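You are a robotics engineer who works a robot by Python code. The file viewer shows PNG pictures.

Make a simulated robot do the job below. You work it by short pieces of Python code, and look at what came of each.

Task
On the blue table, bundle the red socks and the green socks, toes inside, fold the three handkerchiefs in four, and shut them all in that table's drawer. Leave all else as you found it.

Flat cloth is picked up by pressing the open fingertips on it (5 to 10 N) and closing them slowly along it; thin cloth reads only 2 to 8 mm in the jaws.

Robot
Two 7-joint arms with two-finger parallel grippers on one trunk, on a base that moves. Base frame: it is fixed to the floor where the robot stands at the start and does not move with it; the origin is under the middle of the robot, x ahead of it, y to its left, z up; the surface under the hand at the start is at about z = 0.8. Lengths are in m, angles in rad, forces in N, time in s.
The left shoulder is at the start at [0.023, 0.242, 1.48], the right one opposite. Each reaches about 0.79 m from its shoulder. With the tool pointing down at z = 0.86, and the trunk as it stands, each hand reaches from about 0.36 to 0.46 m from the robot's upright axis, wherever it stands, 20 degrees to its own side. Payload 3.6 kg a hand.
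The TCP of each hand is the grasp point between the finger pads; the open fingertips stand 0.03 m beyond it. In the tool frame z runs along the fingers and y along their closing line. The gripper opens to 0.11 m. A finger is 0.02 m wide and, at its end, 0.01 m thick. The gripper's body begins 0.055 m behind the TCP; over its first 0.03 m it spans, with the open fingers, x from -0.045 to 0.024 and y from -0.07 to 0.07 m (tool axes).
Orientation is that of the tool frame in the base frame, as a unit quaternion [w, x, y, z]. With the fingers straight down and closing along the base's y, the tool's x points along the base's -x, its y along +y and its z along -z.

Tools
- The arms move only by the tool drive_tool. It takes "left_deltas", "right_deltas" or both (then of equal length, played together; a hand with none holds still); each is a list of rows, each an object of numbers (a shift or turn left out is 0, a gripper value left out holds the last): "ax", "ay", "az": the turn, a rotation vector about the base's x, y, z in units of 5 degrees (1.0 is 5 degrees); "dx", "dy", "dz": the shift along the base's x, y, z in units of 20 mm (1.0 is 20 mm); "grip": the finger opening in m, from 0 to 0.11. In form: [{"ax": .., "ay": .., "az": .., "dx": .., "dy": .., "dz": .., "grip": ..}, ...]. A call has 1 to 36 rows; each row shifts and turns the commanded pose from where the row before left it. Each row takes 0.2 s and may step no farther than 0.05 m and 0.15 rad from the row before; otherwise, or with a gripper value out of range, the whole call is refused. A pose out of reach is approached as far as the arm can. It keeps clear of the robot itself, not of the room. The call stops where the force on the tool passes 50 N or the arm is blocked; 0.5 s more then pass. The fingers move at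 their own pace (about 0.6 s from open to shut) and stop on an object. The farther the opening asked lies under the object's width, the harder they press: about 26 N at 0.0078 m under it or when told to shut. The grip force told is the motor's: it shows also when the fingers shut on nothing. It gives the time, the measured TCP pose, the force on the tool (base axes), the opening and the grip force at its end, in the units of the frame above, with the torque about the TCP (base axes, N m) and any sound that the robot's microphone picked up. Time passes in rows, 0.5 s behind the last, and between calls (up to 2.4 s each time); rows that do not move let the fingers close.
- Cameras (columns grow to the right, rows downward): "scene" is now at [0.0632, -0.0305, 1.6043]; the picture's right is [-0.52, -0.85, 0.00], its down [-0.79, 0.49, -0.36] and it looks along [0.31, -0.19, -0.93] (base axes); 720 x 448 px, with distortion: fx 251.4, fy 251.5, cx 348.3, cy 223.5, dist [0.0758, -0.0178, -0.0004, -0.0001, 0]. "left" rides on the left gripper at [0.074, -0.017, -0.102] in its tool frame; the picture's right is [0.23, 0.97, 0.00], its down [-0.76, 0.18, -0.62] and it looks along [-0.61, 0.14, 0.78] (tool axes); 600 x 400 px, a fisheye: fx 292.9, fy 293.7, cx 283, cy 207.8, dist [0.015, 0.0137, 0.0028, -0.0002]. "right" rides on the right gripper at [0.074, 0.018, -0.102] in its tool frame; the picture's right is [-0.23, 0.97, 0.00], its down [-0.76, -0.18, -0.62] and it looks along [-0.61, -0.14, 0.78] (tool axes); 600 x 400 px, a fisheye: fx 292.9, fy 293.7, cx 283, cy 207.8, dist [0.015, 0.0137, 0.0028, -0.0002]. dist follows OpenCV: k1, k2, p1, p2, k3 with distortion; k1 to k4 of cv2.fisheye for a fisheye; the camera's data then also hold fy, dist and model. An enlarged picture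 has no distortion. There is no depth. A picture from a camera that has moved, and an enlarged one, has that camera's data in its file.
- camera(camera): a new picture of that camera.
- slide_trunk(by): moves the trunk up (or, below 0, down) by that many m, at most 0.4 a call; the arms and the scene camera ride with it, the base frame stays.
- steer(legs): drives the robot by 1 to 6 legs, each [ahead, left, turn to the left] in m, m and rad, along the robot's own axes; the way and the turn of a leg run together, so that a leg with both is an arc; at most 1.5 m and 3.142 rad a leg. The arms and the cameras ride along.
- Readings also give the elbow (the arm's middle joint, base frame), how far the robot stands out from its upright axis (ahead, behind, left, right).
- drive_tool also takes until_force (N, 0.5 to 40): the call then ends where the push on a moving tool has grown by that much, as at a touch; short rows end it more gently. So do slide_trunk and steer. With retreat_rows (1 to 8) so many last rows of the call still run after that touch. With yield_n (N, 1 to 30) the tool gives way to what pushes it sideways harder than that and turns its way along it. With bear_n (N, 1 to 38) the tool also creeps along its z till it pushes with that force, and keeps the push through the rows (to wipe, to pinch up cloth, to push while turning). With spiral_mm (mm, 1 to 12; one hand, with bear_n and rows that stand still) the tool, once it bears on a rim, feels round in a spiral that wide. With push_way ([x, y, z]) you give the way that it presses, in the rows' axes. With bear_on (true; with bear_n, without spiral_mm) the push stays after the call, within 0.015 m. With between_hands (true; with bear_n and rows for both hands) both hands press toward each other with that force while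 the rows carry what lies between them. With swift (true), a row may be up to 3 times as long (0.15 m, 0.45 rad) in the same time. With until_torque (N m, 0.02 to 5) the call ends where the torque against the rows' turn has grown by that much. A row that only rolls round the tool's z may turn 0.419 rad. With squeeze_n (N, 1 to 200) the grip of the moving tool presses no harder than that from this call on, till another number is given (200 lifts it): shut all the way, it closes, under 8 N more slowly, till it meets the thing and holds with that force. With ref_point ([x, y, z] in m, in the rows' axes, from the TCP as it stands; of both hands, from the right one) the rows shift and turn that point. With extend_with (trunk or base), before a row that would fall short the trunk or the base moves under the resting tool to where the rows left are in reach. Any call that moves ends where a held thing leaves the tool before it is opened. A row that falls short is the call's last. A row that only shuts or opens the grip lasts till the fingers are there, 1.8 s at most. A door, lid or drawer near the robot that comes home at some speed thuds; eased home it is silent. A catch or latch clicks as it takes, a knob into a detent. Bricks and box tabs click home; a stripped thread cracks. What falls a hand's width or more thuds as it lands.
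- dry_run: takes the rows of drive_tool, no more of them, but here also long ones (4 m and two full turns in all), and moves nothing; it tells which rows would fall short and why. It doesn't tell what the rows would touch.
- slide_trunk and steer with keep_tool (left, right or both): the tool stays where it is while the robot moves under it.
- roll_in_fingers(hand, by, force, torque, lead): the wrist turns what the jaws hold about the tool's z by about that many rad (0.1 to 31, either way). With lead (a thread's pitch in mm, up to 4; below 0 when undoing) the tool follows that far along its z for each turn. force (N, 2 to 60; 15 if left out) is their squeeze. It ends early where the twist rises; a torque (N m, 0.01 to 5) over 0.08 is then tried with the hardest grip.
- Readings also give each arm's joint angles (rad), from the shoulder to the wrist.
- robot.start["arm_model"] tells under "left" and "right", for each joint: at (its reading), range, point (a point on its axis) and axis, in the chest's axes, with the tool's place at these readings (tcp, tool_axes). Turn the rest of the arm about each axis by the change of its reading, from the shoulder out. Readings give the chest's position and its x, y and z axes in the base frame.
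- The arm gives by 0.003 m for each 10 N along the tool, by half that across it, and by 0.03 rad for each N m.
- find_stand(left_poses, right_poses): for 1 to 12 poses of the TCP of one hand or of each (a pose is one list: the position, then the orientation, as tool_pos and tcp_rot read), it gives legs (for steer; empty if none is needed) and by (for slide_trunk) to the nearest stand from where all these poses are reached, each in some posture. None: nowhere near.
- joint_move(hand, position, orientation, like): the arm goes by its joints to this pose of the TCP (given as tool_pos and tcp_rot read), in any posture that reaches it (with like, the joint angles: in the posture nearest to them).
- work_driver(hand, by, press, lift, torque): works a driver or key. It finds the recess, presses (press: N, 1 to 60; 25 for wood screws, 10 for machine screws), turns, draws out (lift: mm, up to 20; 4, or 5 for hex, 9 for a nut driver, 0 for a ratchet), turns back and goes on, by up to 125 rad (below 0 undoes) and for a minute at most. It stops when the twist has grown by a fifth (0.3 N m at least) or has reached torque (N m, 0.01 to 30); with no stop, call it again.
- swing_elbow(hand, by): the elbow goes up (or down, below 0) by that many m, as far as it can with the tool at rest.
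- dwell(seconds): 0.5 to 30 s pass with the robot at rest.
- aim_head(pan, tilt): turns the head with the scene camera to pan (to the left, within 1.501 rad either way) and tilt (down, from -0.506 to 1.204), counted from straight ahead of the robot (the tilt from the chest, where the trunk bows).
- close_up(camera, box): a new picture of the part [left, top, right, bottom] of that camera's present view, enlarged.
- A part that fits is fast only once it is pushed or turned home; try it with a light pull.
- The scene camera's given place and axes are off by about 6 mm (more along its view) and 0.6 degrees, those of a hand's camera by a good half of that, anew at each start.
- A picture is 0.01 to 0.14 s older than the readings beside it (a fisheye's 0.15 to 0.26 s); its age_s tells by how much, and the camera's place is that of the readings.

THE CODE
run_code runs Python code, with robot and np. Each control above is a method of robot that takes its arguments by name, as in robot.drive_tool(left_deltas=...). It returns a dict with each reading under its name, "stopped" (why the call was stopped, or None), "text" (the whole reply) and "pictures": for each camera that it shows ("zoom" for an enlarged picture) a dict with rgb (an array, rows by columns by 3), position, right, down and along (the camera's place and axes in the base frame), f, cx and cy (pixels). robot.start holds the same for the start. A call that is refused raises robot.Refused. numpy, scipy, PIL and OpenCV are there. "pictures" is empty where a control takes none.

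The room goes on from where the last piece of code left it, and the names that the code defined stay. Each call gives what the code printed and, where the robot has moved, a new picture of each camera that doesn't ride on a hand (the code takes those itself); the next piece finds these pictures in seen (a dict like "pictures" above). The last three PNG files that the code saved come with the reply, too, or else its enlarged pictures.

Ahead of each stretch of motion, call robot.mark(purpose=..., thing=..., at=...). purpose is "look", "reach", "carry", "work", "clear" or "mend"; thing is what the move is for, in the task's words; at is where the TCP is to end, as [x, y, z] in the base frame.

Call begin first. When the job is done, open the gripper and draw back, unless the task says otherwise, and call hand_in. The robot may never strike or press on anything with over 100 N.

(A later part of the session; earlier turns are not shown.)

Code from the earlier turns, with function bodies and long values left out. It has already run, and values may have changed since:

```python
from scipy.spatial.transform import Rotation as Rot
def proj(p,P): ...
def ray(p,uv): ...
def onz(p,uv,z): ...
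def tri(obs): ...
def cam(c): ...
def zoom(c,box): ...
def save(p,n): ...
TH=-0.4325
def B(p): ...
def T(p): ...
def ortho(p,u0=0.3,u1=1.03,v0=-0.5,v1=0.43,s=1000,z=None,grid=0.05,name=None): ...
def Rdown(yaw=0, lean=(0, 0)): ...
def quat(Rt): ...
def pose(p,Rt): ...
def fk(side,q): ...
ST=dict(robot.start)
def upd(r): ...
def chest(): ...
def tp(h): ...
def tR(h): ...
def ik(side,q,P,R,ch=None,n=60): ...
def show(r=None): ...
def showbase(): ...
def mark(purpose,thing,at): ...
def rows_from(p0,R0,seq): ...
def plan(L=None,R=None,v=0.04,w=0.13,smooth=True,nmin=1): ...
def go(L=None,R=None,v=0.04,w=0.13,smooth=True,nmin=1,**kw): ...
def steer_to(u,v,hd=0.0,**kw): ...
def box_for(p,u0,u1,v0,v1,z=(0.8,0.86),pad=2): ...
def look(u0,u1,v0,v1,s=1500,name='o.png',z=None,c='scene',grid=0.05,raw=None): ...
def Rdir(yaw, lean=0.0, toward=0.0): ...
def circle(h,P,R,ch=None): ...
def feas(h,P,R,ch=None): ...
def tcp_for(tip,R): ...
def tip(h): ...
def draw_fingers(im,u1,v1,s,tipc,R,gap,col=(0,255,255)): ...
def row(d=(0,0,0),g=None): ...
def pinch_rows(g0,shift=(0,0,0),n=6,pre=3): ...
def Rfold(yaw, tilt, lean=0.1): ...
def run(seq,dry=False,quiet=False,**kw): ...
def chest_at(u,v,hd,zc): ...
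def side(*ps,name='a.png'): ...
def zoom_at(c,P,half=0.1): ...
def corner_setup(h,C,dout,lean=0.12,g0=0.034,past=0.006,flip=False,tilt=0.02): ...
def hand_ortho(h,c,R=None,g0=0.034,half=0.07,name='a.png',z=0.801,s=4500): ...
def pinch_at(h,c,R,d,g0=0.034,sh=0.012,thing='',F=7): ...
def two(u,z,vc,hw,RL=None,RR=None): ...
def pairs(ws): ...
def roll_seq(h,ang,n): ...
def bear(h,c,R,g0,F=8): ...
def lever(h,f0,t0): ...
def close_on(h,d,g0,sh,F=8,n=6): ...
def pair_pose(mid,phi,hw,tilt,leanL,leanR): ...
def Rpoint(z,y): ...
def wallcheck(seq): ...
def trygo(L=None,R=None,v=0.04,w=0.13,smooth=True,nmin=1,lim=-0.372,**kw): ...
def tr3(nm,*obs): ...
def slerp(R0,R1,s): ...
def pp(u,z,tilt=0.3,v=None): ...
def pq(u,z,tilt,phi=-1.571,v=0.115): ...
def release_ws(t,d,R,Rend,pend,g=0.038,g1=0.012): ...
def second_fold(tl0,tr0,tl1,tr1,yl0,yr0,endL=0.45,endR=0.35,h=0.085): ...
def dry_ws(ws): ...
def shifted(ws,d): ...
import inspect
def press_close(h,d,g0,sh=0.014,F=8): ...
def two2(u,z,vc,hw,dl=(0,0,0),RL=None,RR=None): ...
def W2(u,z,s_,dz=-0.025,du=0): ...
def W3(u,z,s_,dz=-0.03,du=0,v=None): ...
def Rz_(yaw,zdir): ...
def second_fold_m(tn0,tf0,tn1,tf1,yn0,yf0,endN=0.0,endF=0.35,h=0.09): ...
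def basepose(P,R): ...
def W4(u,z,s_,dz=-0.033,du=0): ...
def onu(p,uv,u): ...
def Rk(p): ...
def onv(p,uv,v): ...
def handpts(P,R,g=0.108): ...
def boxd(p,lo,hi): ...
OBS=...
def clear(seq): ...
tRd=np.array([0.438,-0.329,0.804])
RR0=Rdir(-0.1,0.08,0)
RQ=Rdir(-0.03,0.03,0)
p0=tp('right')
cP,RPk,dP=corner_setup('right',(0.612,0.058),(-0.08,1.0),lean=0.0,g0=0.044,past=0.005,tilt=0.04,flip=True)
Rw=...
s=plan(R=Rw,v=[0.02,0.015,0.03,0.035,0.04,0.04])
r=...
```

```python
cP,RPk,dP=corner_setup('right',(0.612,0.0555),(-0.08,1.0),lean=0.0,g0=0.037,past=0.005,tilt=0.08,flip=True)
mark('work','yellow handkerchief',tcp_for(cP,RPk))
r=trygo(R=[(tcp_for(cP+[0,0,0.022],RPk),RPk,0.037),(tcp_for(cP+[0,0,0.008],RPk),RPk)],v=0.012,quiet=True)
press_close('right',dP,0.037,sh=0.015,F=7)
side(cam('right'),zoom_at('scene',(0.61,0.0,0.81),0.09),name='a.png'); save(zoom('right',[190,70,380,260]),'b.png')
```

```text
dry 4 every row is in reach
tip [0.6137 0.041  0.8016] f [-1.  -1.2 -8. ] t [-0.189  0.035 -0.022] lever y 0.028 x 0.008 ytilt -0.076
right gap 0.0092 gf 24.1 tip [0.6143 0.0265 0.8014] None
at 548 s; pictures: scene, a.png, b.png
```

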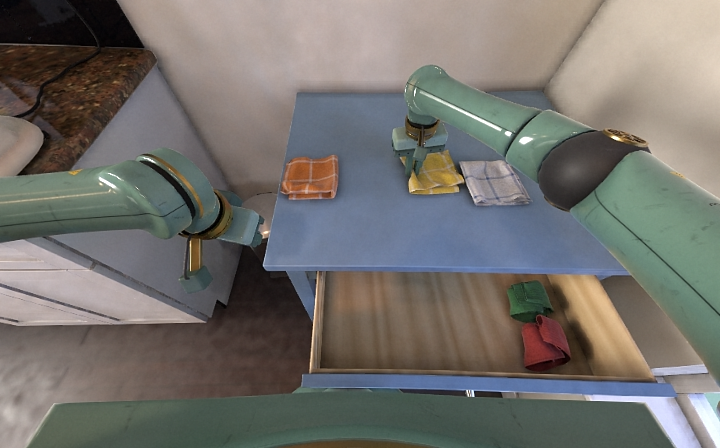

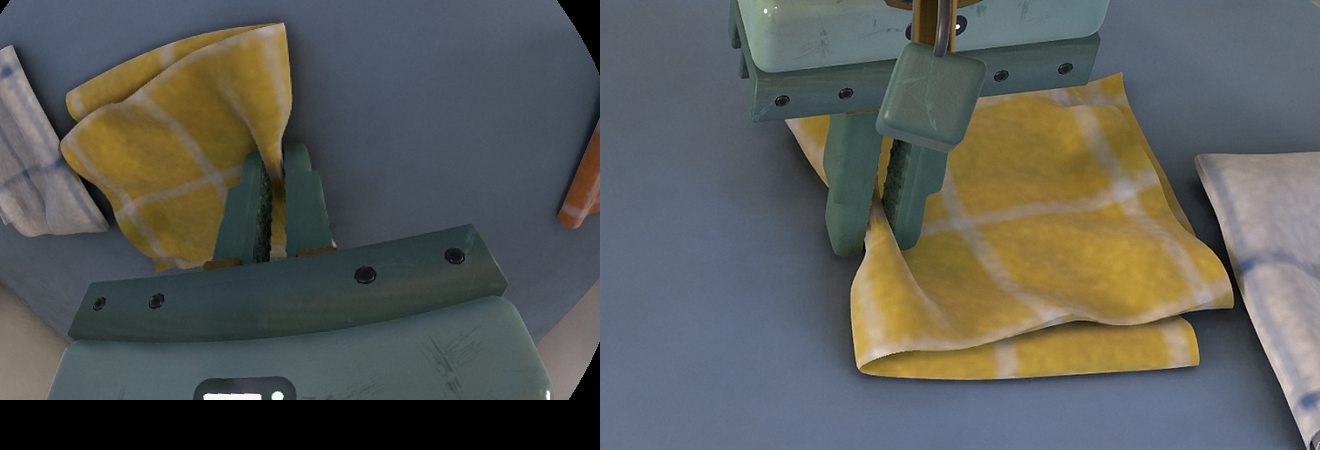

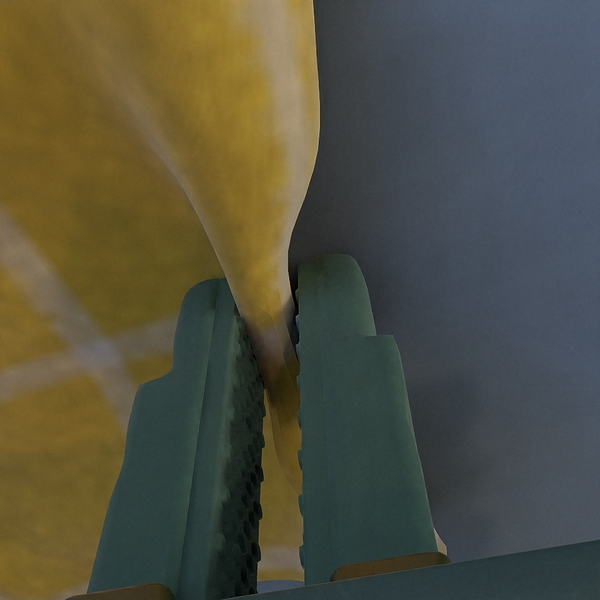

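```python
t0=tip('right'); RT=Rfold(0.05,-0.45,0.0)
mark('carry','yellow handkerchief',tcp_for([0.26,-0.05,0.67],RT))
r=trygo(R=[(tcp_for(t0+[0,0.002,0.025],slerp(RPk,RT,0.4)),slerp(RPk,RT,0.4)),(tcp_for(t0+[-0.012,0.004,0.065],RT),RT)],v=0.015)
side(cam('right'),zoom_at('scene',(0.60,0.0,0.83),0.09),name='a.png')
```

```text
WALL RISK -0.7045033604814904
Traceback (most recent call last):
  File "code196", line 4, in <module>
    side(cam('right'),zoom_at('scene',(0.60,0.0,0.83),0.09),name='a.png')
                      ~~~~~~~^^^^^^^^^^^^^^^^^^^^^^^^^^^^^^
  File "code56", line 10, in zoom_at
    return zoom(c,[max(0,q[0]-r*a),max(0,q[1]-r),min(W,q[0]+r*a),min(H,q[1]+r)])
  File "code2", line 42, in zoom
    def zoom(c,box): return robot.close_up(camera=c,box=[int(round(b)) for b in box])['pictures']['zoom']
                            ~~~~~~~~~~~~~~^^^^^^^^^^^^^^^^^^^^^^^^^^^^^^^^^^^^^^^^^^^
Refused: 490 is not a number from 0 to 448
at 548 s; pictures: none, as the robot has not moved
```

```python
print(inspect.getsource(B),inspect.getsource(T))
RTl=RT.copy()
RT=Rot.from_rotvec([0,0,TH]).as_matrix()
print(tp('right'),tip('right'),tp('left'),t0)
```

```text
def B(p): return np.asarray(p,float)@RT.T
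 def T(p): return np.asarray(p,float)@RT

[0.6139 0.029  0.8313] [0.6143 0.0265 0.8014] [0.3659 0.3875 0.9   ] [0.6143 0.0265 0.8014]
at 548 s; pictures: none, as the robot has not moved
```

```python
mark('carry','yellow handkerchief',tcp_for([0.26,-0.05,0.67],RTl))
r=trygo(R=[(tcp_for(t0+[0,0.002,0.025],slerp(RPk,RTl,0.4)),slerp(RPk,RTl,0.4)),(tcp_for(t0+[-0.012,0.004,0.065],RTl),RTl)],v=0.015)
side(cam('right'),zoom_at('scene',(0.60,0.0,0.83),0.09),name='a.png')
```

```text
dry 5 every row is in reach
left p [0.3663 0.3874 0.8999] z [ 0.3   0.   -0.95] y [0.19 0.98 0.06] F [ 0.4 -0.1  0.1] gap 0.0361 gf 0.0 elb [0.252 0.671 1.074] q [ 1.34  0.93 -1.43  2.43  1.6  -1.95  1.89]
right p [0.6017 0.0421 0.8906] z [ 0.02 -0.43 -0.9 ] y [-0.05  0.9  -0.43] F [-0.5 -0.1  0.6] gap 0.0076 gf 19.5 elb [ 0.368 -0.05   1.096] q [ 1.56  0.11 -1.52  0.85  1.83 -2.19  1.45]
at 550 s; pictures: scene, a.png
```

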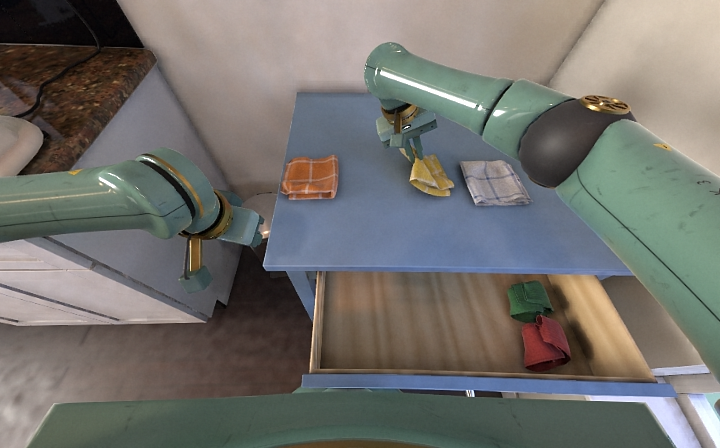

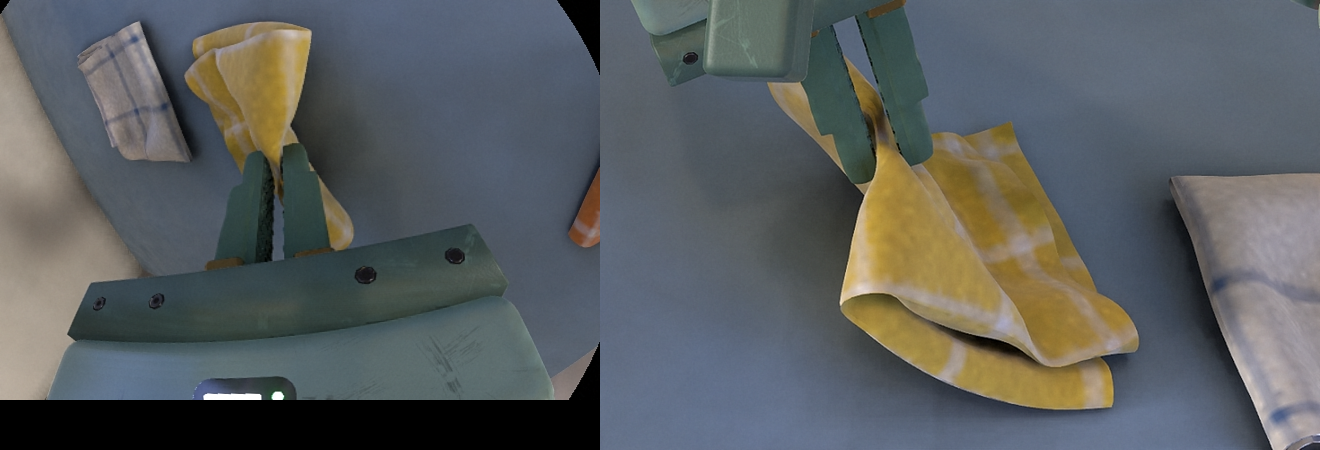

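```python
RTl=Rfold(0.0,-0.55,0.0)
r=trygo(R=[(tcp_for([0.585,0.028,0.915],RTl),RTl),(tcp_for([0.53,0.026,0.94],RTl),RTl),(tcp_for([0.43,0.02,0.94],RTl),RTl)],v=[0.02,0.025,0.028])
ph=cam('right'); ps=zoom_at('scene',(0.43,0.0,0.88),0.10); side(ph,ps,name='a.png'); save(zoom_at('left',(0.43,0.0,0.88),0.12) if 0<proj(cam('left'),B([0.43,0,0.88]))[0]<600 else cam('left'),'b.png')
```

```text
dry 10 every row is in reach
left p [0.3662 0.3876 0.8996] z [ 0.3   0.   -0.95] y [0.19 0.98 0.06] F [ 0.6 -0.2 -0.4] gap 0.0361 gf 0.1 elb [0.252 0.671 1.074] q [ 1.34  0.93 -1.43  2.43  1.6  -1.95  1.89]
right p [0.4308 0.0365 0.9656] z [-0.   -0.52 -0.85] y [ 0.    0.85 -0.52] F [-0.2 -0.1  0. ] gap 0.0076 gf 19.7 elb [ 0.357 -0.136  1.196] q [ 1.92  0.39 -1.85  1.83  2.48 -2.38  2.31]
at 554 s; pictures: scene, a.png, b.png
```

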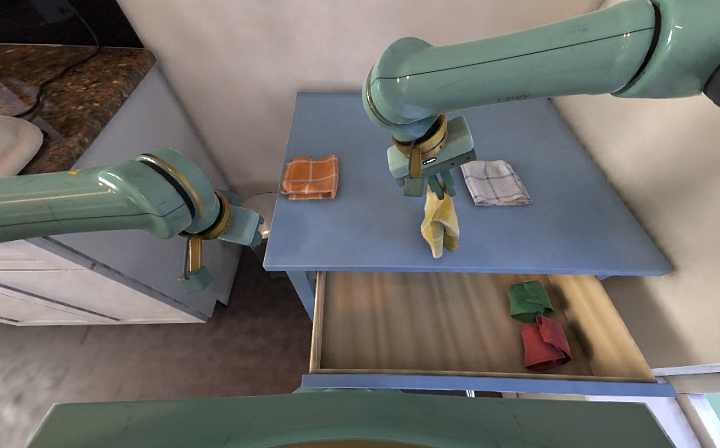

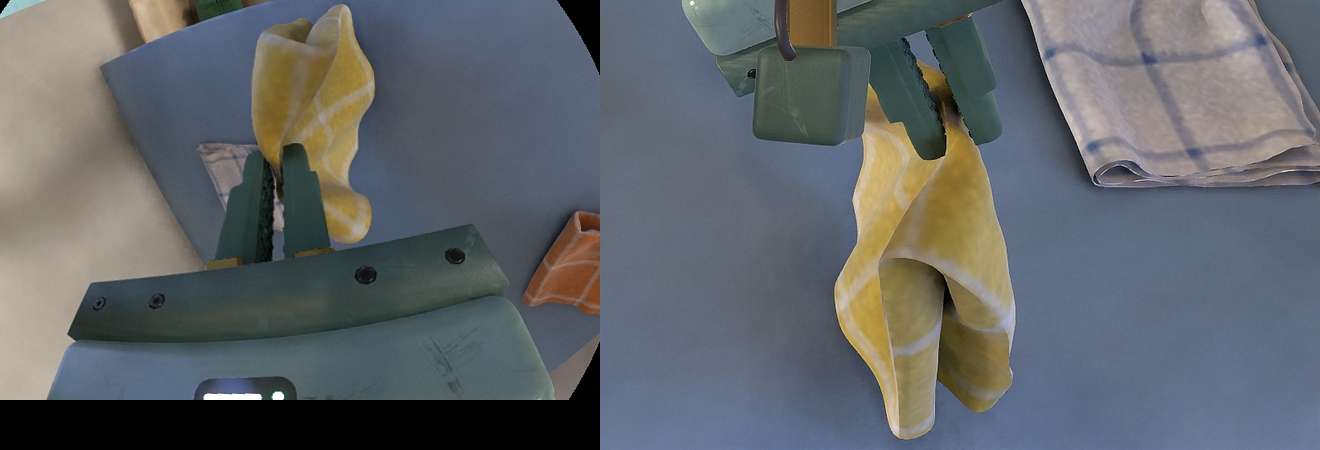

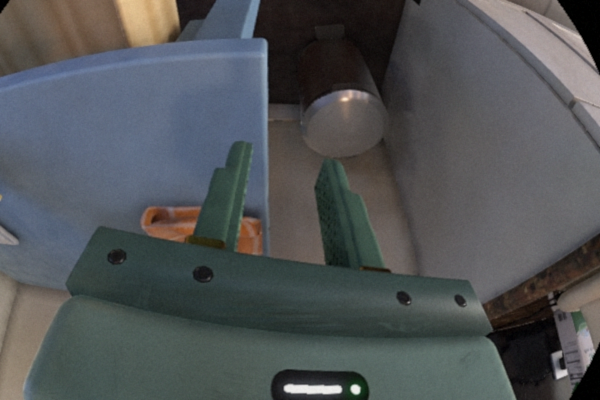

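```python
X=tr3('left half near-bottom',(ps,(310,437)),(ph,(342,7)))
X=tr3('right half near-bottom',(ps,(380,408)),(ph,(303,20)))
X=tr3('crease near end',(ps,(283,258)),(ph,(283,42)))
X=tr3('left bulge',(ps,(236,295)),(ph,(374,85)))
print(tip('right'))
pl2=cam('left'); print(proj(pl2,B([0.43,0,0.86])))
```

```text
left half near-bottom [0.3638 0.0174 0.8168] [[-0.0, -0.0], [-0.0, 0.0]]
right half near-bottom [ 0.3684 -0.0073  0.8359] [[1.1, -0.4], [0.6, -0.2]]
crease near end [0.3633 0.0624 0.9642] [[21.1, -15.2], [23.1, -15.4]]
left bulge [0.4222 0.0427 0.8373] [[5.1, -0.4], [2.9, 0.0]]
[0.4307 0.0208 0.94  ]
[-54.4552 199.5304]
at 554 s; pictures: none, as the robot has not moved
```

```python
P1=[(0.32,0.015,0.94),(0.272,0.0,0.925),(0.267,-0.035,0.85),(0.268,-0.10,0.812),(0.268,-0.168,0.795)]
P2=[(0.269,-0.160,0.776),(0.27,-0.135,0.757),(0.271,-0.10,0.722),(0.272,-0.07,0.688),(0.273,-0.052,0.670)]
s=plan(R=[(tcp_for(p,RTl),RTl) for p in P1+P2],v=0.025); print(wallcheck(s),clear(s['right'])); r=run(s,dry=True)
if 'every row' in r['text']:
    r=trygo(R=[(tcp_for(p,RTl),RTl) for p in P1],v=[0.028,0.025,0.025,0.025,0.018])
    side(cam('right'),zoom_at('scene',(0.27,-0.15,0.72),0.12),name='a.png')
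```

```text
-0.313526201658501 {('body', 'top'): np.float64(0.029), ('house', 'top'): np.float64(0.026), ('cam', 'front'): np.float64(0.005)}
dry 28 every row is in reach
dry 19 every row is in reach
left p [0.366  0.3874 0.9   ] z [ 0.3   0.   -0.95] y [0.19 0.98 0.06] F [ 0.4 -0.   0.1] gap 0.0361 gf 0.1 elb [0.252 0.671 1.074] q [ 1.34  0.93 -1.43  2.43  1.6  -1.95  1.89]
right p [ 0.2676 -0.1526  0.8205] z [-0.   -0.52 -0.85] y [ 0.    0.85 -0.52] F [-0.2  0.1  0.2] gap 0.0076 gf 19.5 elb [ 0.222 -0.309  1.109] q [ 1.57  1.09 -2.15  2.41  1.63 -2.14  2.24]
at 559 s; pictures: scene, a.png
```

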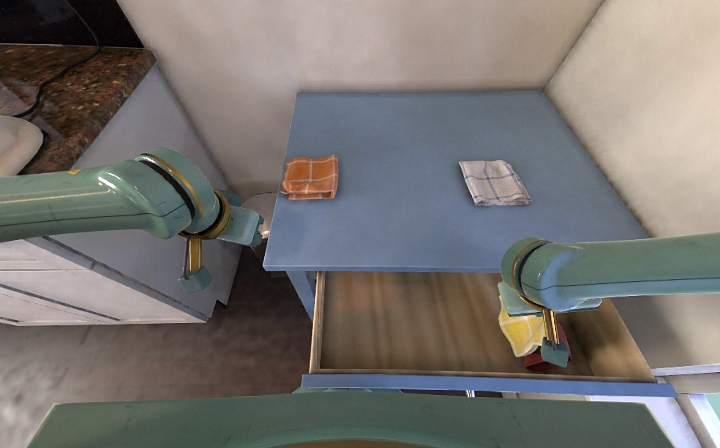

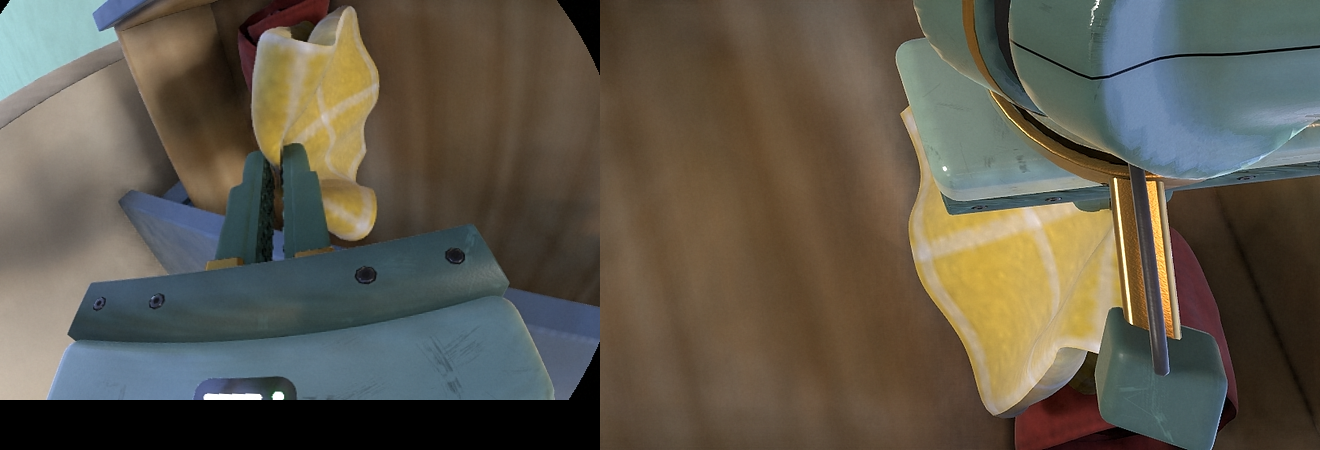

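```python
P2=[(0.269,-0.152,0.778),(0.27,-0.125,0.759),(0.271,-0.092,0.724),(0.272,-0.063,0.69),(0.273,-0.048,0.671)]
r=trygo(R=[(tcp_for(p,RTl),RTl) for p in P2],v=[0.012,0.014,0.016,0.016,0.01])
side(cam('right'),zoom_at('scene',(0.27,-0.11,0.68),0.12),name='a.png')
```

```text
dry 15 every row is in reach
left p [0.3662 0.3876 0.8999] z [ 0.3   0.   -0.95] y [0.19 0.98 0.06] F [0.7 0.1 0.2] gap 0.0361 gf 0.1 elb [0.252 0.671 1.074] q [ 1.34  0.93 -1.43  2.43  1.6  -1.95  1.89]
right p [ 0.2733 -0.0316  0.6966] z [-0.   -0.53 -0.85] y [-0.01  0.85 -0.53] F [-0.5 -0.1  0.5] gap 0.0076 gf 20.0 elb [ 0.302 -0.179  1.006] q [ 1.25  0.52 -2.12  1.97  1.56 -2.02  2.42]
at 562 s; pictures: scene, a.png
```

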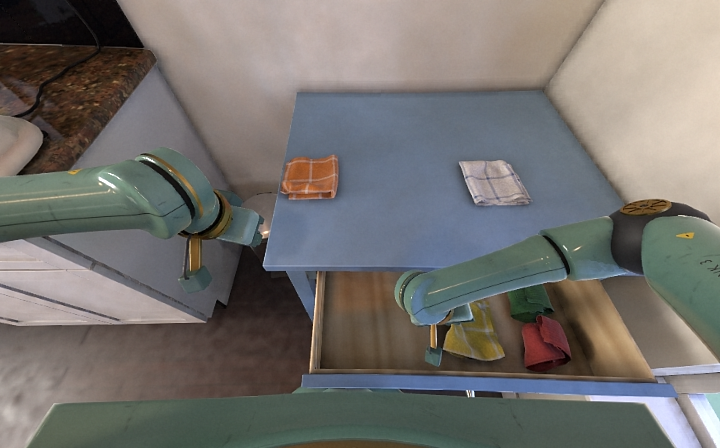

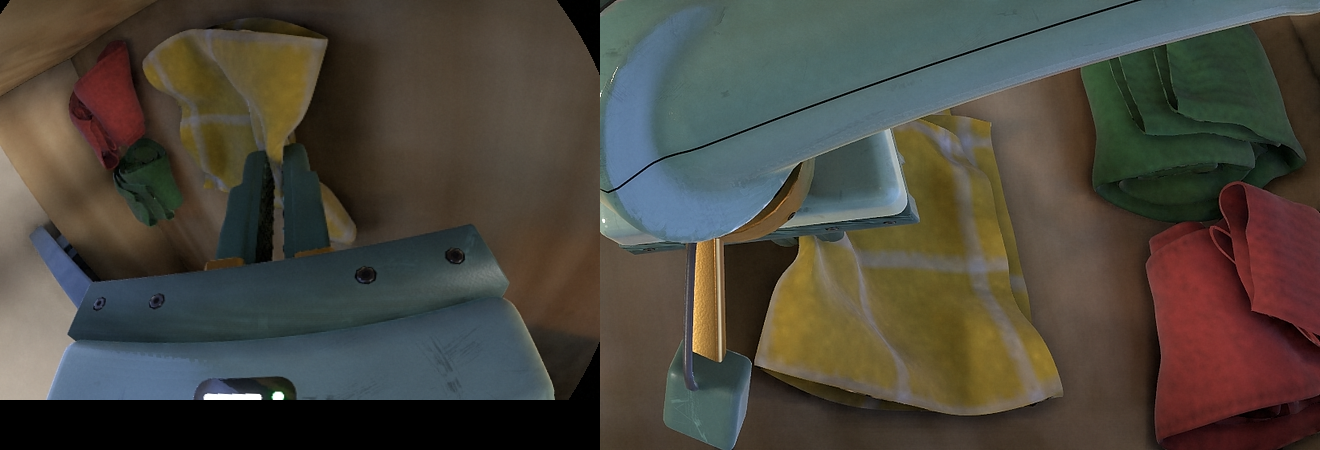

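```python
t=tip('right'); d=np.array([0,1.,0])
Rw=[(tcp_for(t+d*0.002+[0,0,0.002],RTl),RTl,0.02),(tcp_for(t+d*0.003+[0,0,0.002],RTl),),(tcp_for(t+d*0.03+[0,0,0.004],RTl),),(tcp_for(t+d*0.055+[0,0,0.025],RTl),RTl,0.03),(tcp_for(t+d*0.07+[0,0,0.06],Rfold(0,-0.3,0)),Rfold(0,-0.3,0))]
mark('clear','yellow handkerchief',Rw[-1][0])
r=trygo(R=Rw,v=[0.02,0.02,0.012,0.018,0.025])
side(cam('right'),zoom_at('scene',(0.27,-0.10,0.66),0.10),name='a.png'); hand_ortho('right',(0.27,-0.09),half=0.12,s=3000,z=0.66,name='b.png')
```

```text
dry 9 every row is in reach
left p [0.3661 0.3877 0.8997] z [ 0.3   0.   -0.95] y [0.19 0.98 0.06] F [ 0.4 -0.   0. ] gap 0.0361 gf 0.0 elb [0.251 0.671 1.074] q [ 1.34  0.93 -1.43  2.43  1.6  -1.95  1.89]
right p [0.2728 0.0312 0.7603] z [-0.   -0.29 -0.96] y [-0.    0.96 -0.29] F [-0.4 -0.4  0.7] gap 0.0297 gf 0.1 elb [ 0.311 -0.187  1.03 ] q [ 1.33  0.56 -1.96  2.19  1.62 -1.97  2.43]
at 565 s; pictures: scene, a.png, b.png
```

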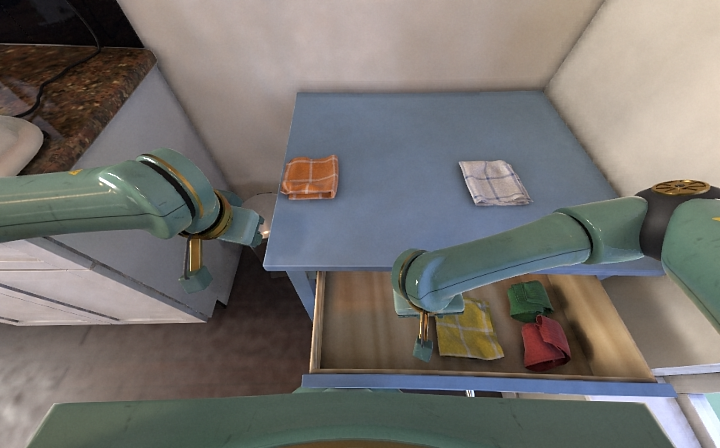

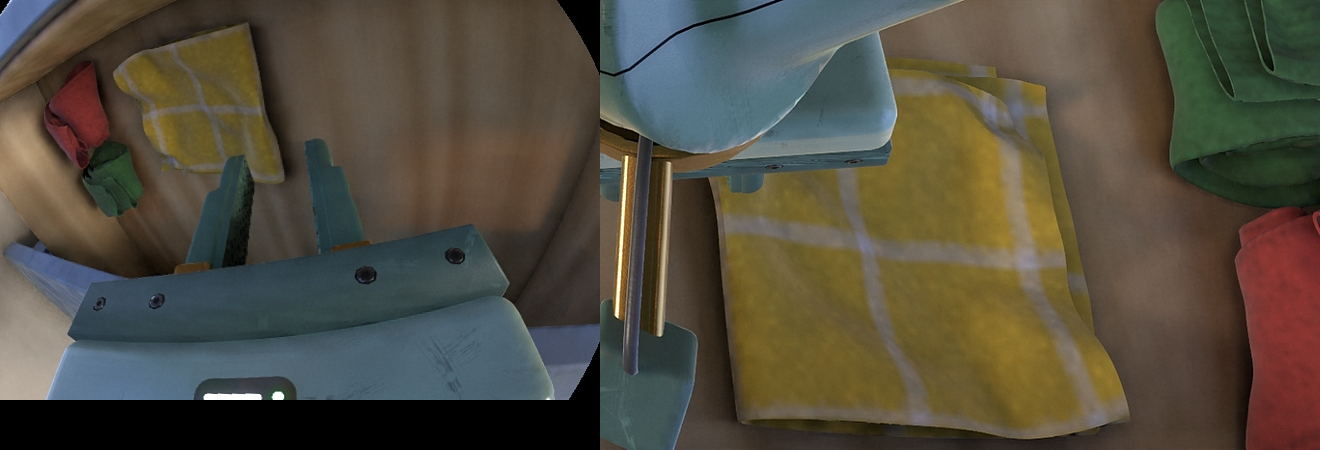

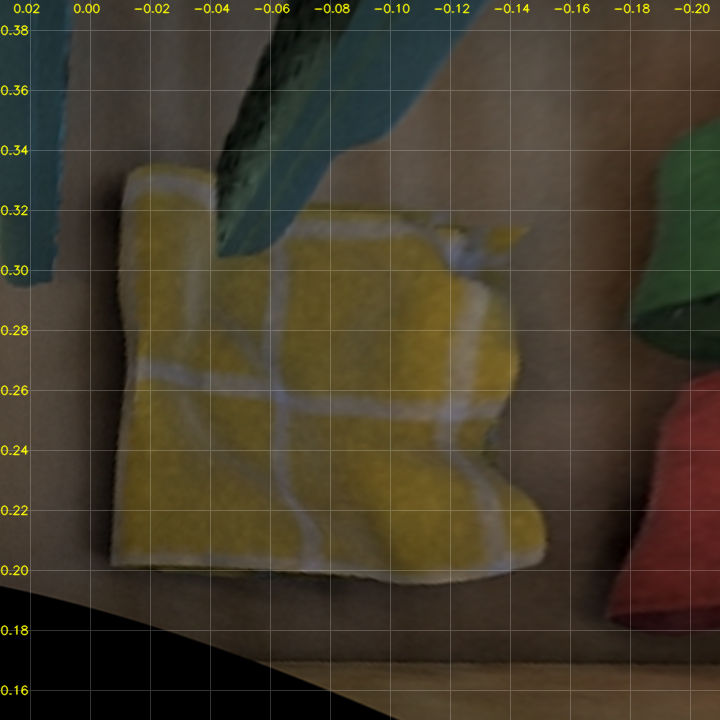

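```python
Ru=Rfold(0,0.0,0)
Rw=[(tcp_for([0.268,0.024,0.69],Ru),Ru),(tcp_for([0.268,0.02,0.6595],Ru),Ru),(tcp_for([0.268,-0.03,0.6595],Ru),Ru),(tcp_for([0.268,-0.03,0.6595],Ru),Ru),(tcp_for([0.268,-0.018,0.675],Ru),Ru),(tcp_for([0.272,-0.01,0.72],Ru),Ru)]
s=plan(R=Rw,v=[0.022,0.012,0.012,0.02,0.015,0.025]); print(wallcheck(s),clear(s['right'])); r=run(s,dry=True)
if 'every row' in r['text']:
    mark('work','yellow handkerchief',Rw[2][0]); run(s)
    side(cam('right'),zoom_at('scene',(0.27,-0.12,0.66),0.10),name='a.png'); hand_ortho('right',(0.27,-0.10),half=0.12,s=3000,z=0.66,name='b.png')
```

```text
-0.28288965089162654 {('cam', 'front'): np.float64(0.014)}
dry 16 every row is in reach
left p [0.3662 0.3873 0.8998] z [ 0.3   0.   -0.95] y [0.19 0.98 0.06] F [ 0.7 -0.2 -0.2] gap 0.0361 gf 0.1 elb [0.252 0.671 1.074] q [ 1.34  0.93 -1.43  2.43  1.6  -1.95  1.89]
right p [ 0.2722 -0.0103  0.7501] z [ 0.  0. -1.] y [0.01 1.   0.  ] F [-0.3  0.1  0.4] gap 0.0297 gf 0.1 elb [ 0.23  -0.281  1.036] q [ 1.17  0.94 -1.82  2.29  1.28 -1.55  1.96]
at 568 s; pictures: scene, a.png, b.png
```

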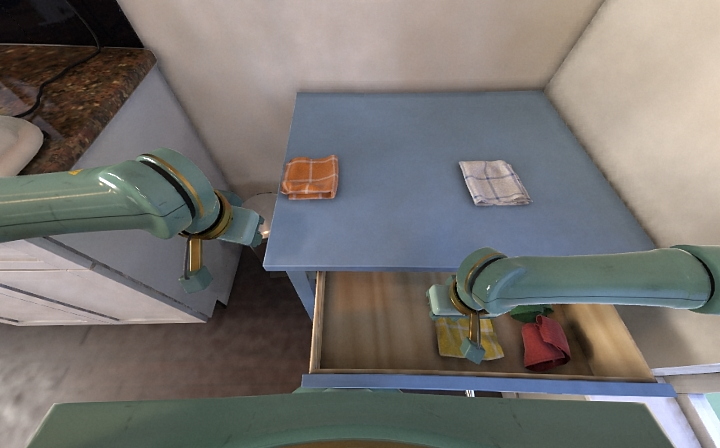

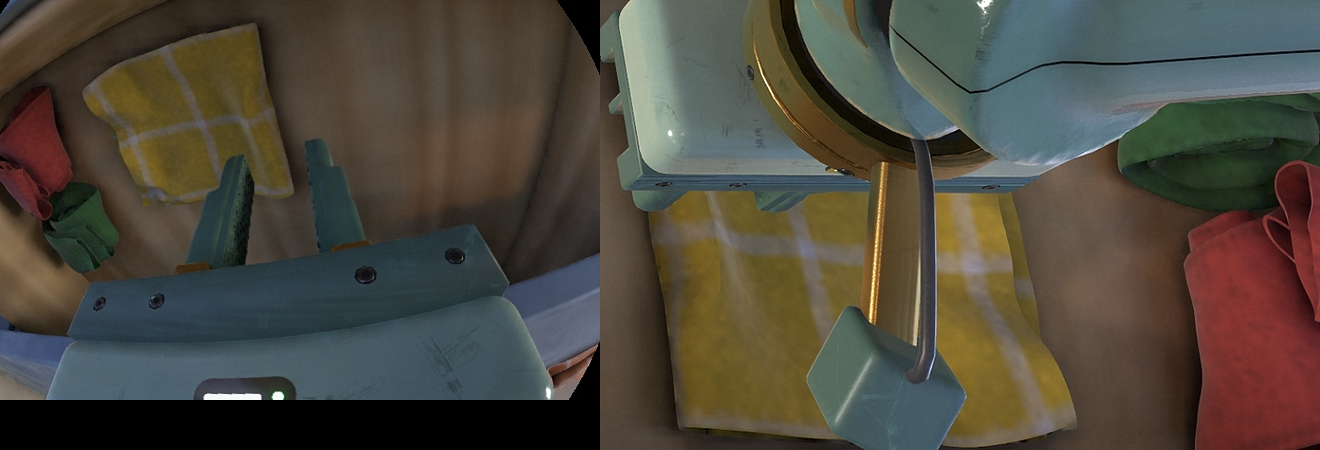

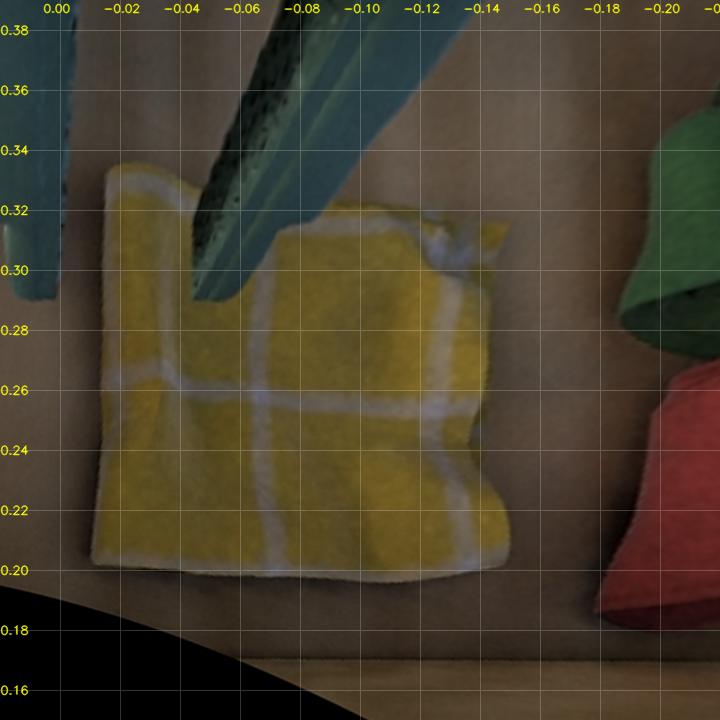

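```python
mark('mend','yellow handkerchief',tcp_for([0.268,-0.03,0.65],Ru))
go(R=[(tcp_for([0.268,0.016,0.69],Ru),Ru),(tcp_for([0.268,0.02,0.66],Ru),Ru)],v=[0.025,0.018],quiet=True)
r=upd(robot.drive_tool(right_deltas=[row(np.array([0,0,-0.003]))]*8,until_force=2.5)); show(r); zf=tip('right')[2]; print(zf)
if r.get('stopped'):
    zp=zf+0.0025
    Rw=[(tcp_for([0.268,0.016,zp],Ru),Ru),(tcp_for([0.268,-0.028,zp],Ru),Ru),(tcp_for([0.268,-0.028,zp],Ru),Ru),(tcp_for([0.268,-0.016,zp+0.015],Ru),Ru),(tcp_for([0.272,0.0,0.72],Ru),Ru)]
    r=trygo(R=Rw,v=[0.01,0.012,0.02,0.015,0.025])
    side(cam('right'),zoom_at('scene',(0.27,-0.12,0.66),0.10),name='a.png'); hand_ortho('right',(0.27,-0.10),half=0.12,s=3000,z=zf+0.004,name='b.png')
```

```text
STOPPED: stopped in row 8 (right hand): the force on the tool changed by as much as was asked; the commanded pose now lies on the row's line, as far along as the tool got
left p [0.366  0.3875 0.8999] z [ 0.3   0.   -0.95] y [0.19 0.98 0.06] F [ 0.6 -0.2 -0.4] gap 0.0361 gf 0.0 elb [0.252 0.671 1.074] q [ 1.34  0.93 -1.43  2.43  1.6  -1.95  1.89]
right p [0.2678 0.0212 0.6727] z [-0. -0. -1.] y [ 0.  1. -0.] F [-1.3 -0.4  2.3] gap 0.0297 gf 0.0 elb [ 0.241 -0.239  0.987] q [ 1.04  0.76 -1.86  2.04  1.11 -1.43  1.95]
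0.6427001199093485
dry 11 every row is in reach
left p [0.3661 0.3874 0.8998] z [ 0.3   0.   -0.95] y [0.19 0.98 0.06] F [ 0.5 -0.2 -0.5] gap 0.0361 gf 0.0 elb [0.252 0.671 1.074] q [ 1.34  0.93 -1.43  2.43  1.6  -1.95  1.89]
right p [ 0.2716 -0.0011  0.75  ] z [ 0. -0. -1.] y [ 0.  1. -0.] F [-0.5  0.3  0.7] gap 0.0297 gf 0.0 elb [ 0.236 -0.273  1.031] q [ 1.17  0.91 -1.81  2.28  1.29 -1.58  1.99]
at 574 s; pictures: scene, a.png, b.png
```

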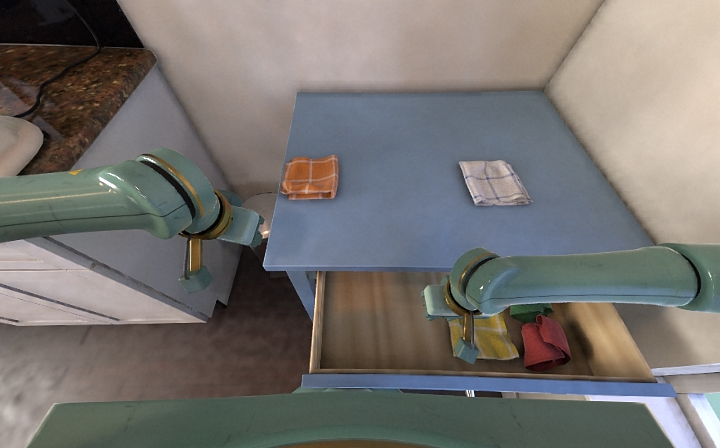

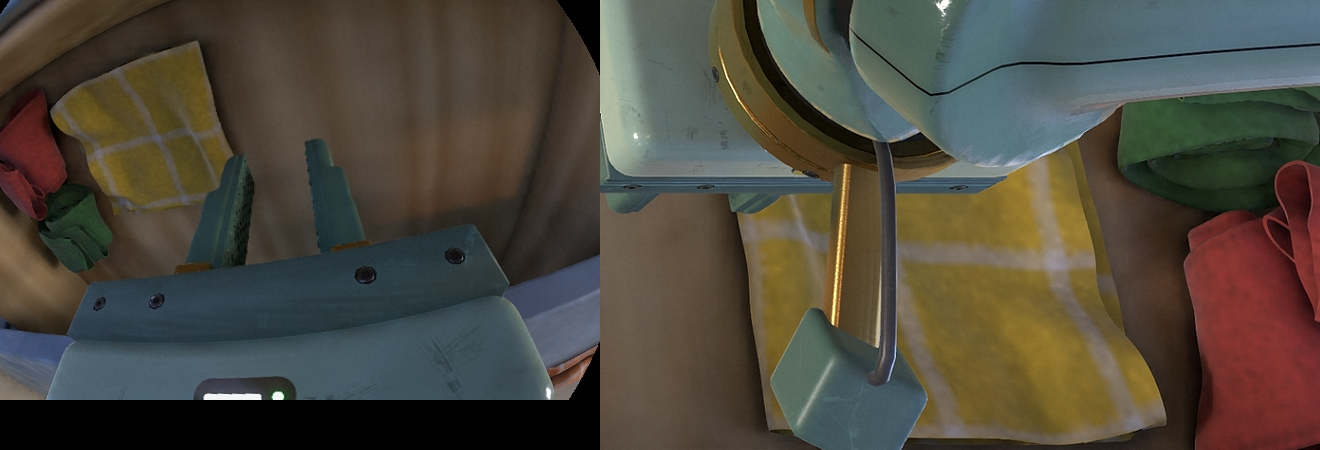

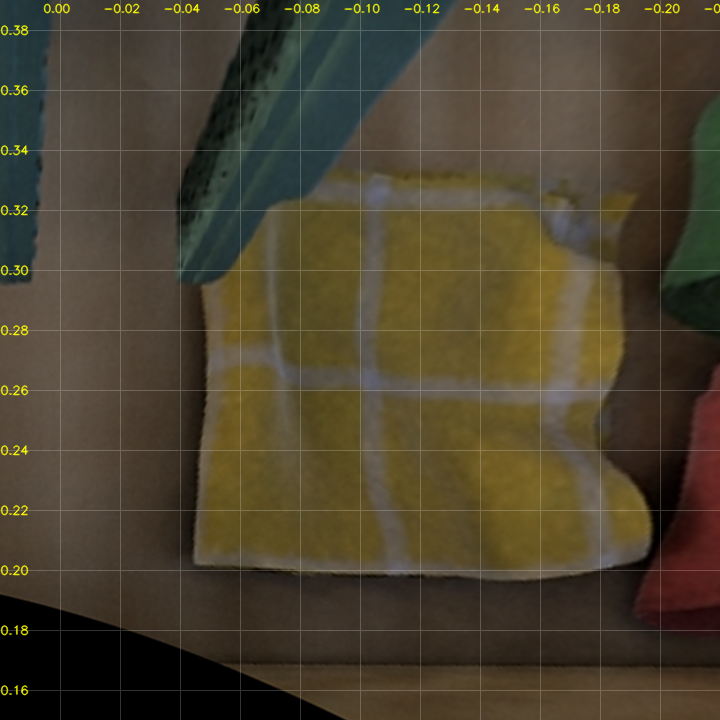

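```python
OBS['floor']=((0.15,-0.33,0.6),(0.7,0.26,0.643))
cP,RPk,dP=corner_setup('right',(0.578,-0.105),(-0.03,1.0),lean=0.0,g0=0.037,past=0.005,tilt=0.08,flip=True)
Rq=Rfold(0,-0.2,0)
Rw=[(tcp_for([0.285,0.01,0.79],Rq),Rq,0.037),(tcp_for([0.33,0.0,0.84],Rq),Rq),(tcp_for([0.48,-0.075,0.865],RPk),RPk),(tcp_for(cP+[0,0,0.04],RPk),RPk)]
s=plan(R=Rw,v=[0.035,0.035,0.04,0.03]); print(wallcheck(s),clear(s['right'])); r=run(s,dry=True)
if 'every row' in r['text']:
    mark('reach','white handkerchief',tcp_for(cP,RPk)); run(s)
    side(cam('right'),hand_ortho('right',cP+[0,-0.03,0],None,half=0.1,s=3000,z=0.806,name=None),name='a.png')
```

```text
-0.26743223204031275 {}
dry 14 every row is in reach
left p [0.3663 0.3874 0.8999] z [ 0.3   0.   -0.95] y [0.19 0.98 0.06] F [ 0.8 -0.1 -0.2] gap 0.0361 gf 0.0 elb [0.252 0.67  1.074] q [ 1.34  0.93 -1.43  2.43  1.6  -1.95  1.89]
right p [ 0.5785 -0.1159  0.8706] z [ 0.   -0.08 -1.  ] y [-0.03  1.   -0.08] F [-1.   0.5  0.2] gap 0.0368 gf 0.0 elb [ 0.315 -0.218  1.099] q [ 1.53  0.68 -1.49  1.2   1.93 -1.8   1.06]
at 577 s; pictures: scene, a.png
```

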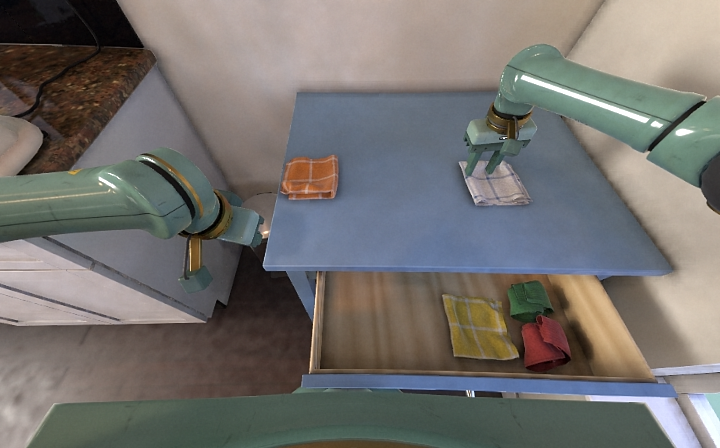

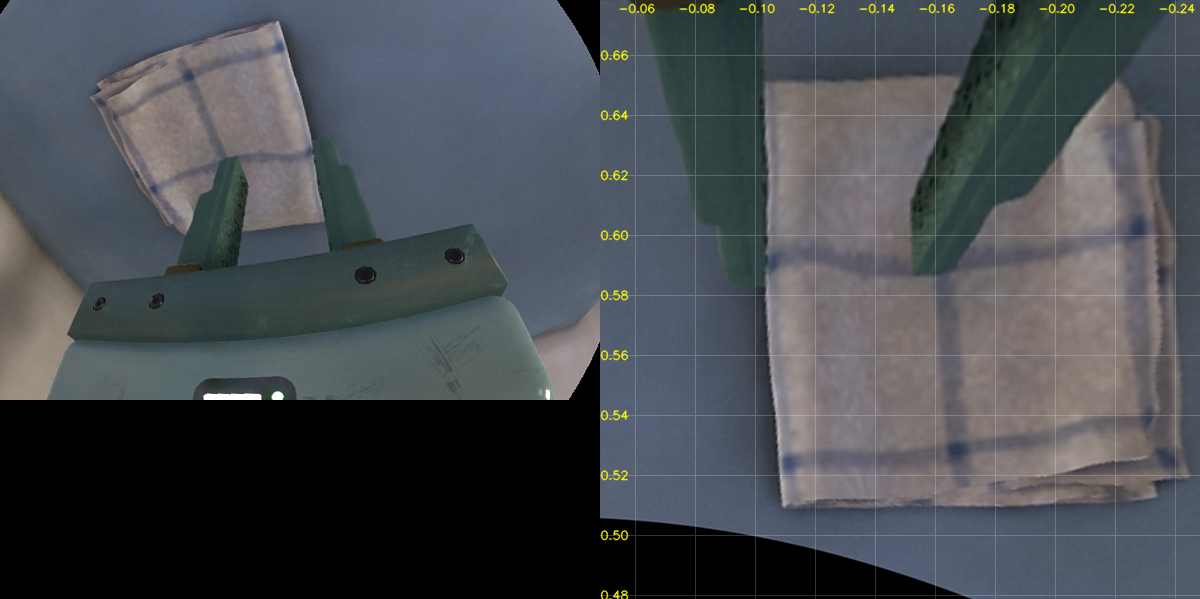

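```python
cP,RPk,dP=corner_setup('right',(0.579,-0.104),(-0.03,1.0),lean=0.0,g0=0.037,past=0.005,tilt=0.08,flip=True)
mark('work','white handkerchief',tcp_for(cP,RPk))
r=trygo(R=[(tcp_for(cP+[0,0,0.022],RPk),RPk,0.037),(tcp_for(cP+[0,0,0.008],RPk),RPk)],v=0.012,quiet=True)
press_close('right',dP,0.037,sh=0.015,F=7)
p1=cam('right')
if 0.002<ST['right_finger_gap']<0.013:
    t0=tip('right'); Rt=Rfold(0.02,-0.45,0.0)
    mark('carry','white handkerchief',tcp_for([0.27,0.07,0.66],Rt))
    r=trygo(R=[(tcp_for(t0+[0,0.002,0.025],slerp(RPk,Rt,0.4)),slerp(RPk,Rt,0.4)),(tcp_for(t0+[-0.008,0.004,0.065],Rt),Rt)],v=0.015)
side(p1,cam('right'),name='a.png'); save(zoom_at('scene',(0.57,-0.15,0.83),0.09),'b.png')
```

```text
dry 4 every row is in reach
tip [ 0.5801 -0.118   0.8018] f [-0.1 -2.  -6.9] t [-0.162  0.002 -0.01 ] lever y 0.032 x 0.001 ytilt -0.077
right gap 0.0099 gf 24.4 tip [ 0.5804 -0.1326  0.8023] None
dry 5 every row is in reach
left p [0.3662 0.3873 0.8999] z [ 0.3   0.   -0.95] y [0.19 0.98 0.06] F [0.3 0.  0.1] gap 0.0361 gf 0.1 elb [0.252 0.671 1.074] q [ 1.34  0.93 -1.43  2.43  1.6  -1.95  1.89]
right p [ 0.572  -0.1167  0.8912] z [ 0.01 -0.43 -0.9 ] y [-0.02  0.9  -0.43] F [-0.2  0.2  0.3] gap 0.009 gf 22.3 elb [ 0.334 -0.193  1.116] q [ 1.62  0.58 -1.66  1.26  1.87 -2.07  1.38]
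at 584 s; pictures: scene, a.png, b.png
```

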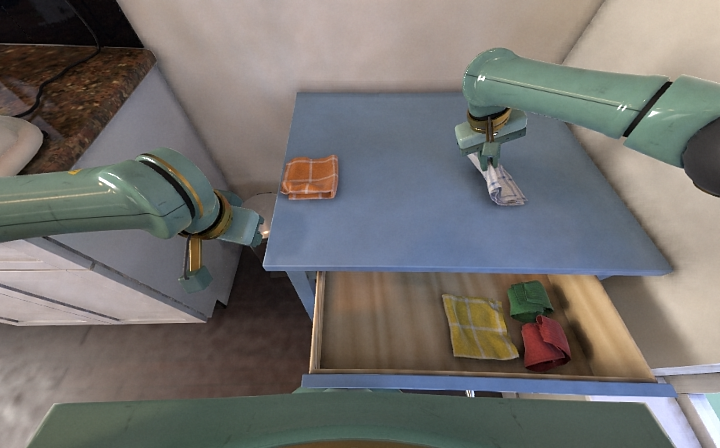

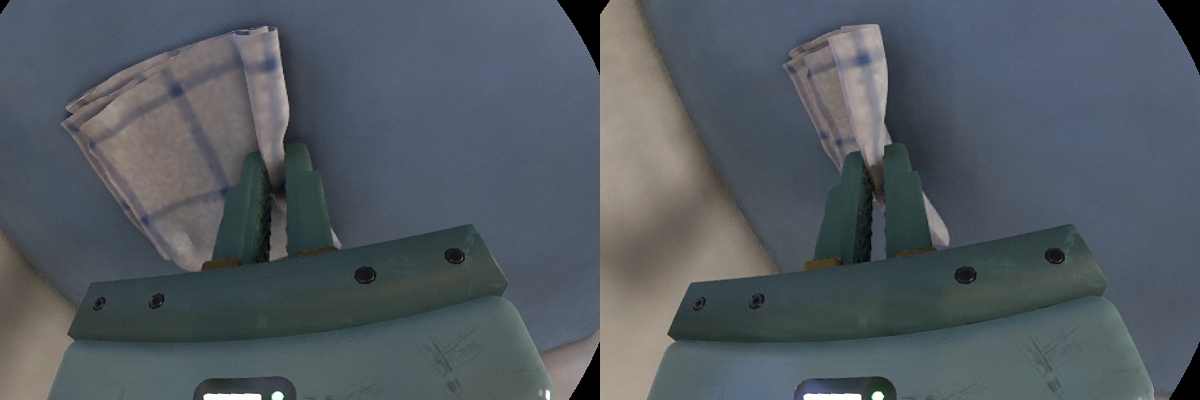

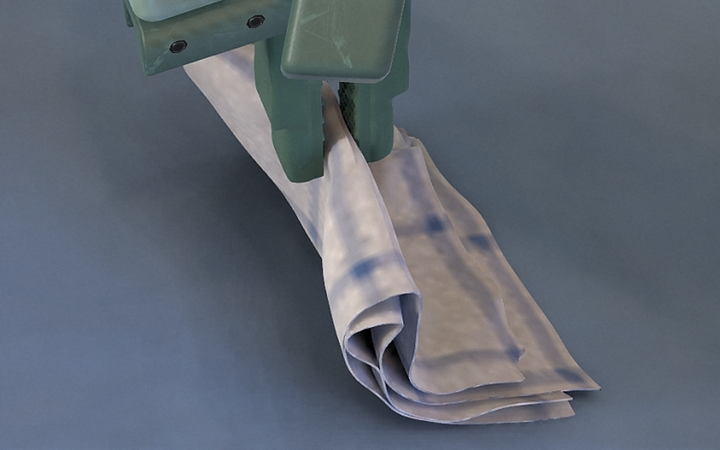

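```python
P1=[(0.555,-0.115,0.915),(0.50,-0.085,0.94),(0.33,0.0,0.94),(0.272,0.005,0.925),(0.267,-0.025,0.85),(0.268,-0.056,0.795)]
P2=[(0.269,-0.052,0.777),(0.27,-0.033,0.758),(0.271,-0.004,0.728),(0.273,0.028,0.694),(0.275,0.05,0.67),(0.276,0.06,0.66)]
s=plan(R=[(tcp_for(p,RTl),RTl) for p in P1+P2],v=0.03); print(wallcheck(s),clear(s['right'])); r=run(s,dry=True)
if 'every row' in r['text']:
    r=trygo(R=[(tcp_for(p,RTl),RTl) for p in P1],v=[0.02,0.025,0.03,0.025,0.025,0.018])
    ph=cam('right'); ps=zoom_at('scene',(0.27,-0.06,0.72),0.12); side(ph,ps,name='a.png')
```

```text
-0.22661422058808048 {('body', 'top'): np.float64(0.026), ('house', 'top'): np.float64(0.023), ('cam', 'front'): np.float64(0.006)}
dry 30 every row is in reach
dry 24 every row is in reach
left p [0.3661 0.3874 0.8998] z [ 0.3   0.   -0.95] y [0.19 0.98 0.06] F [ 0.3 -0.3  0. ] gap 0.0361 gf 0.1 elb [0.252 0.671 1.074] q [ 1.34  0.93 -1.43  2.43  1.6  -1.95  1.89]
right p [ 0.2682 -0.0408  0.8206] z [-0.   -0.52 -0.85] y [-0.    0.85 -0.52] F [-0.4  0.5  0.4] gap 0.0087 gf 21.5 elb [ 0.336 -0.189  1.115] q [ 1.67  0.55 -2.22  2.34  1.89 -2.05  2.59]
at 590 s; pictures: scene, a.png
```

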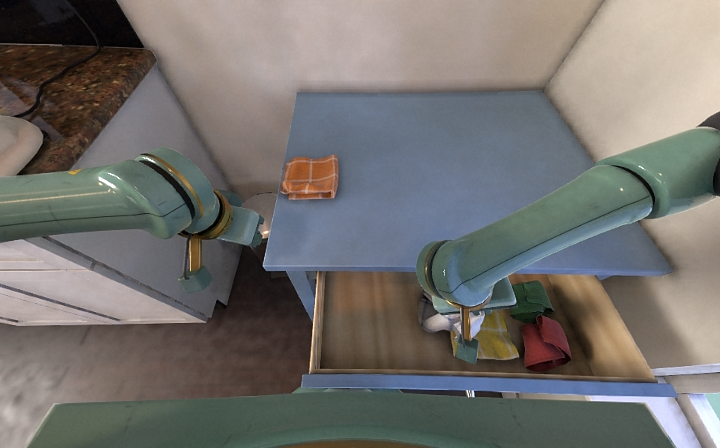

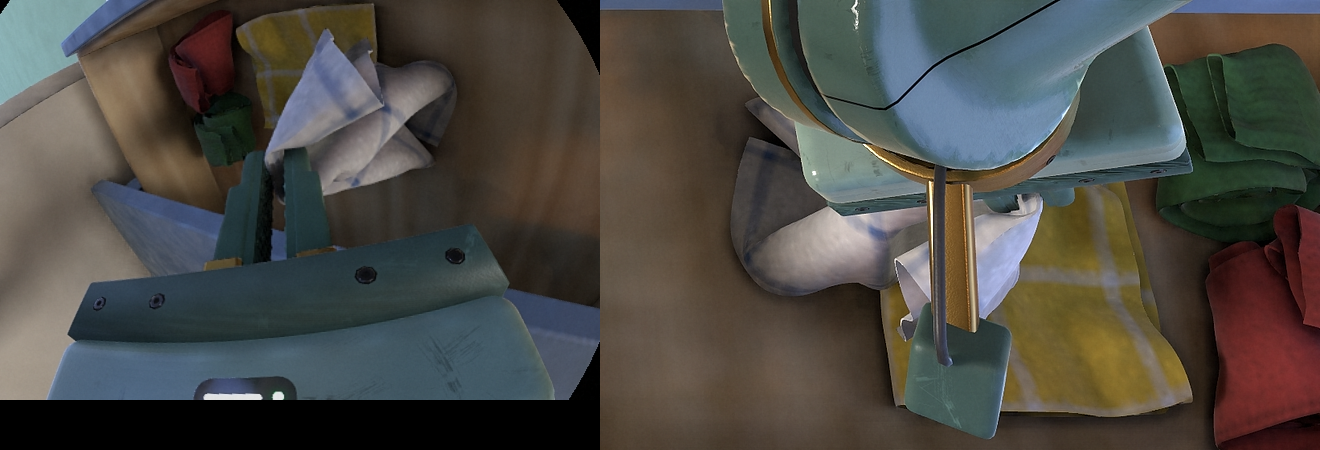

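```python
save(zoom('right',[230,10,480,230]),'a.png'); save(zoom_at('scene',(0.28,-0.02,0.70),0.075),'b.png')
```

```text
at 590 s; pictures: a.png, b.png
```

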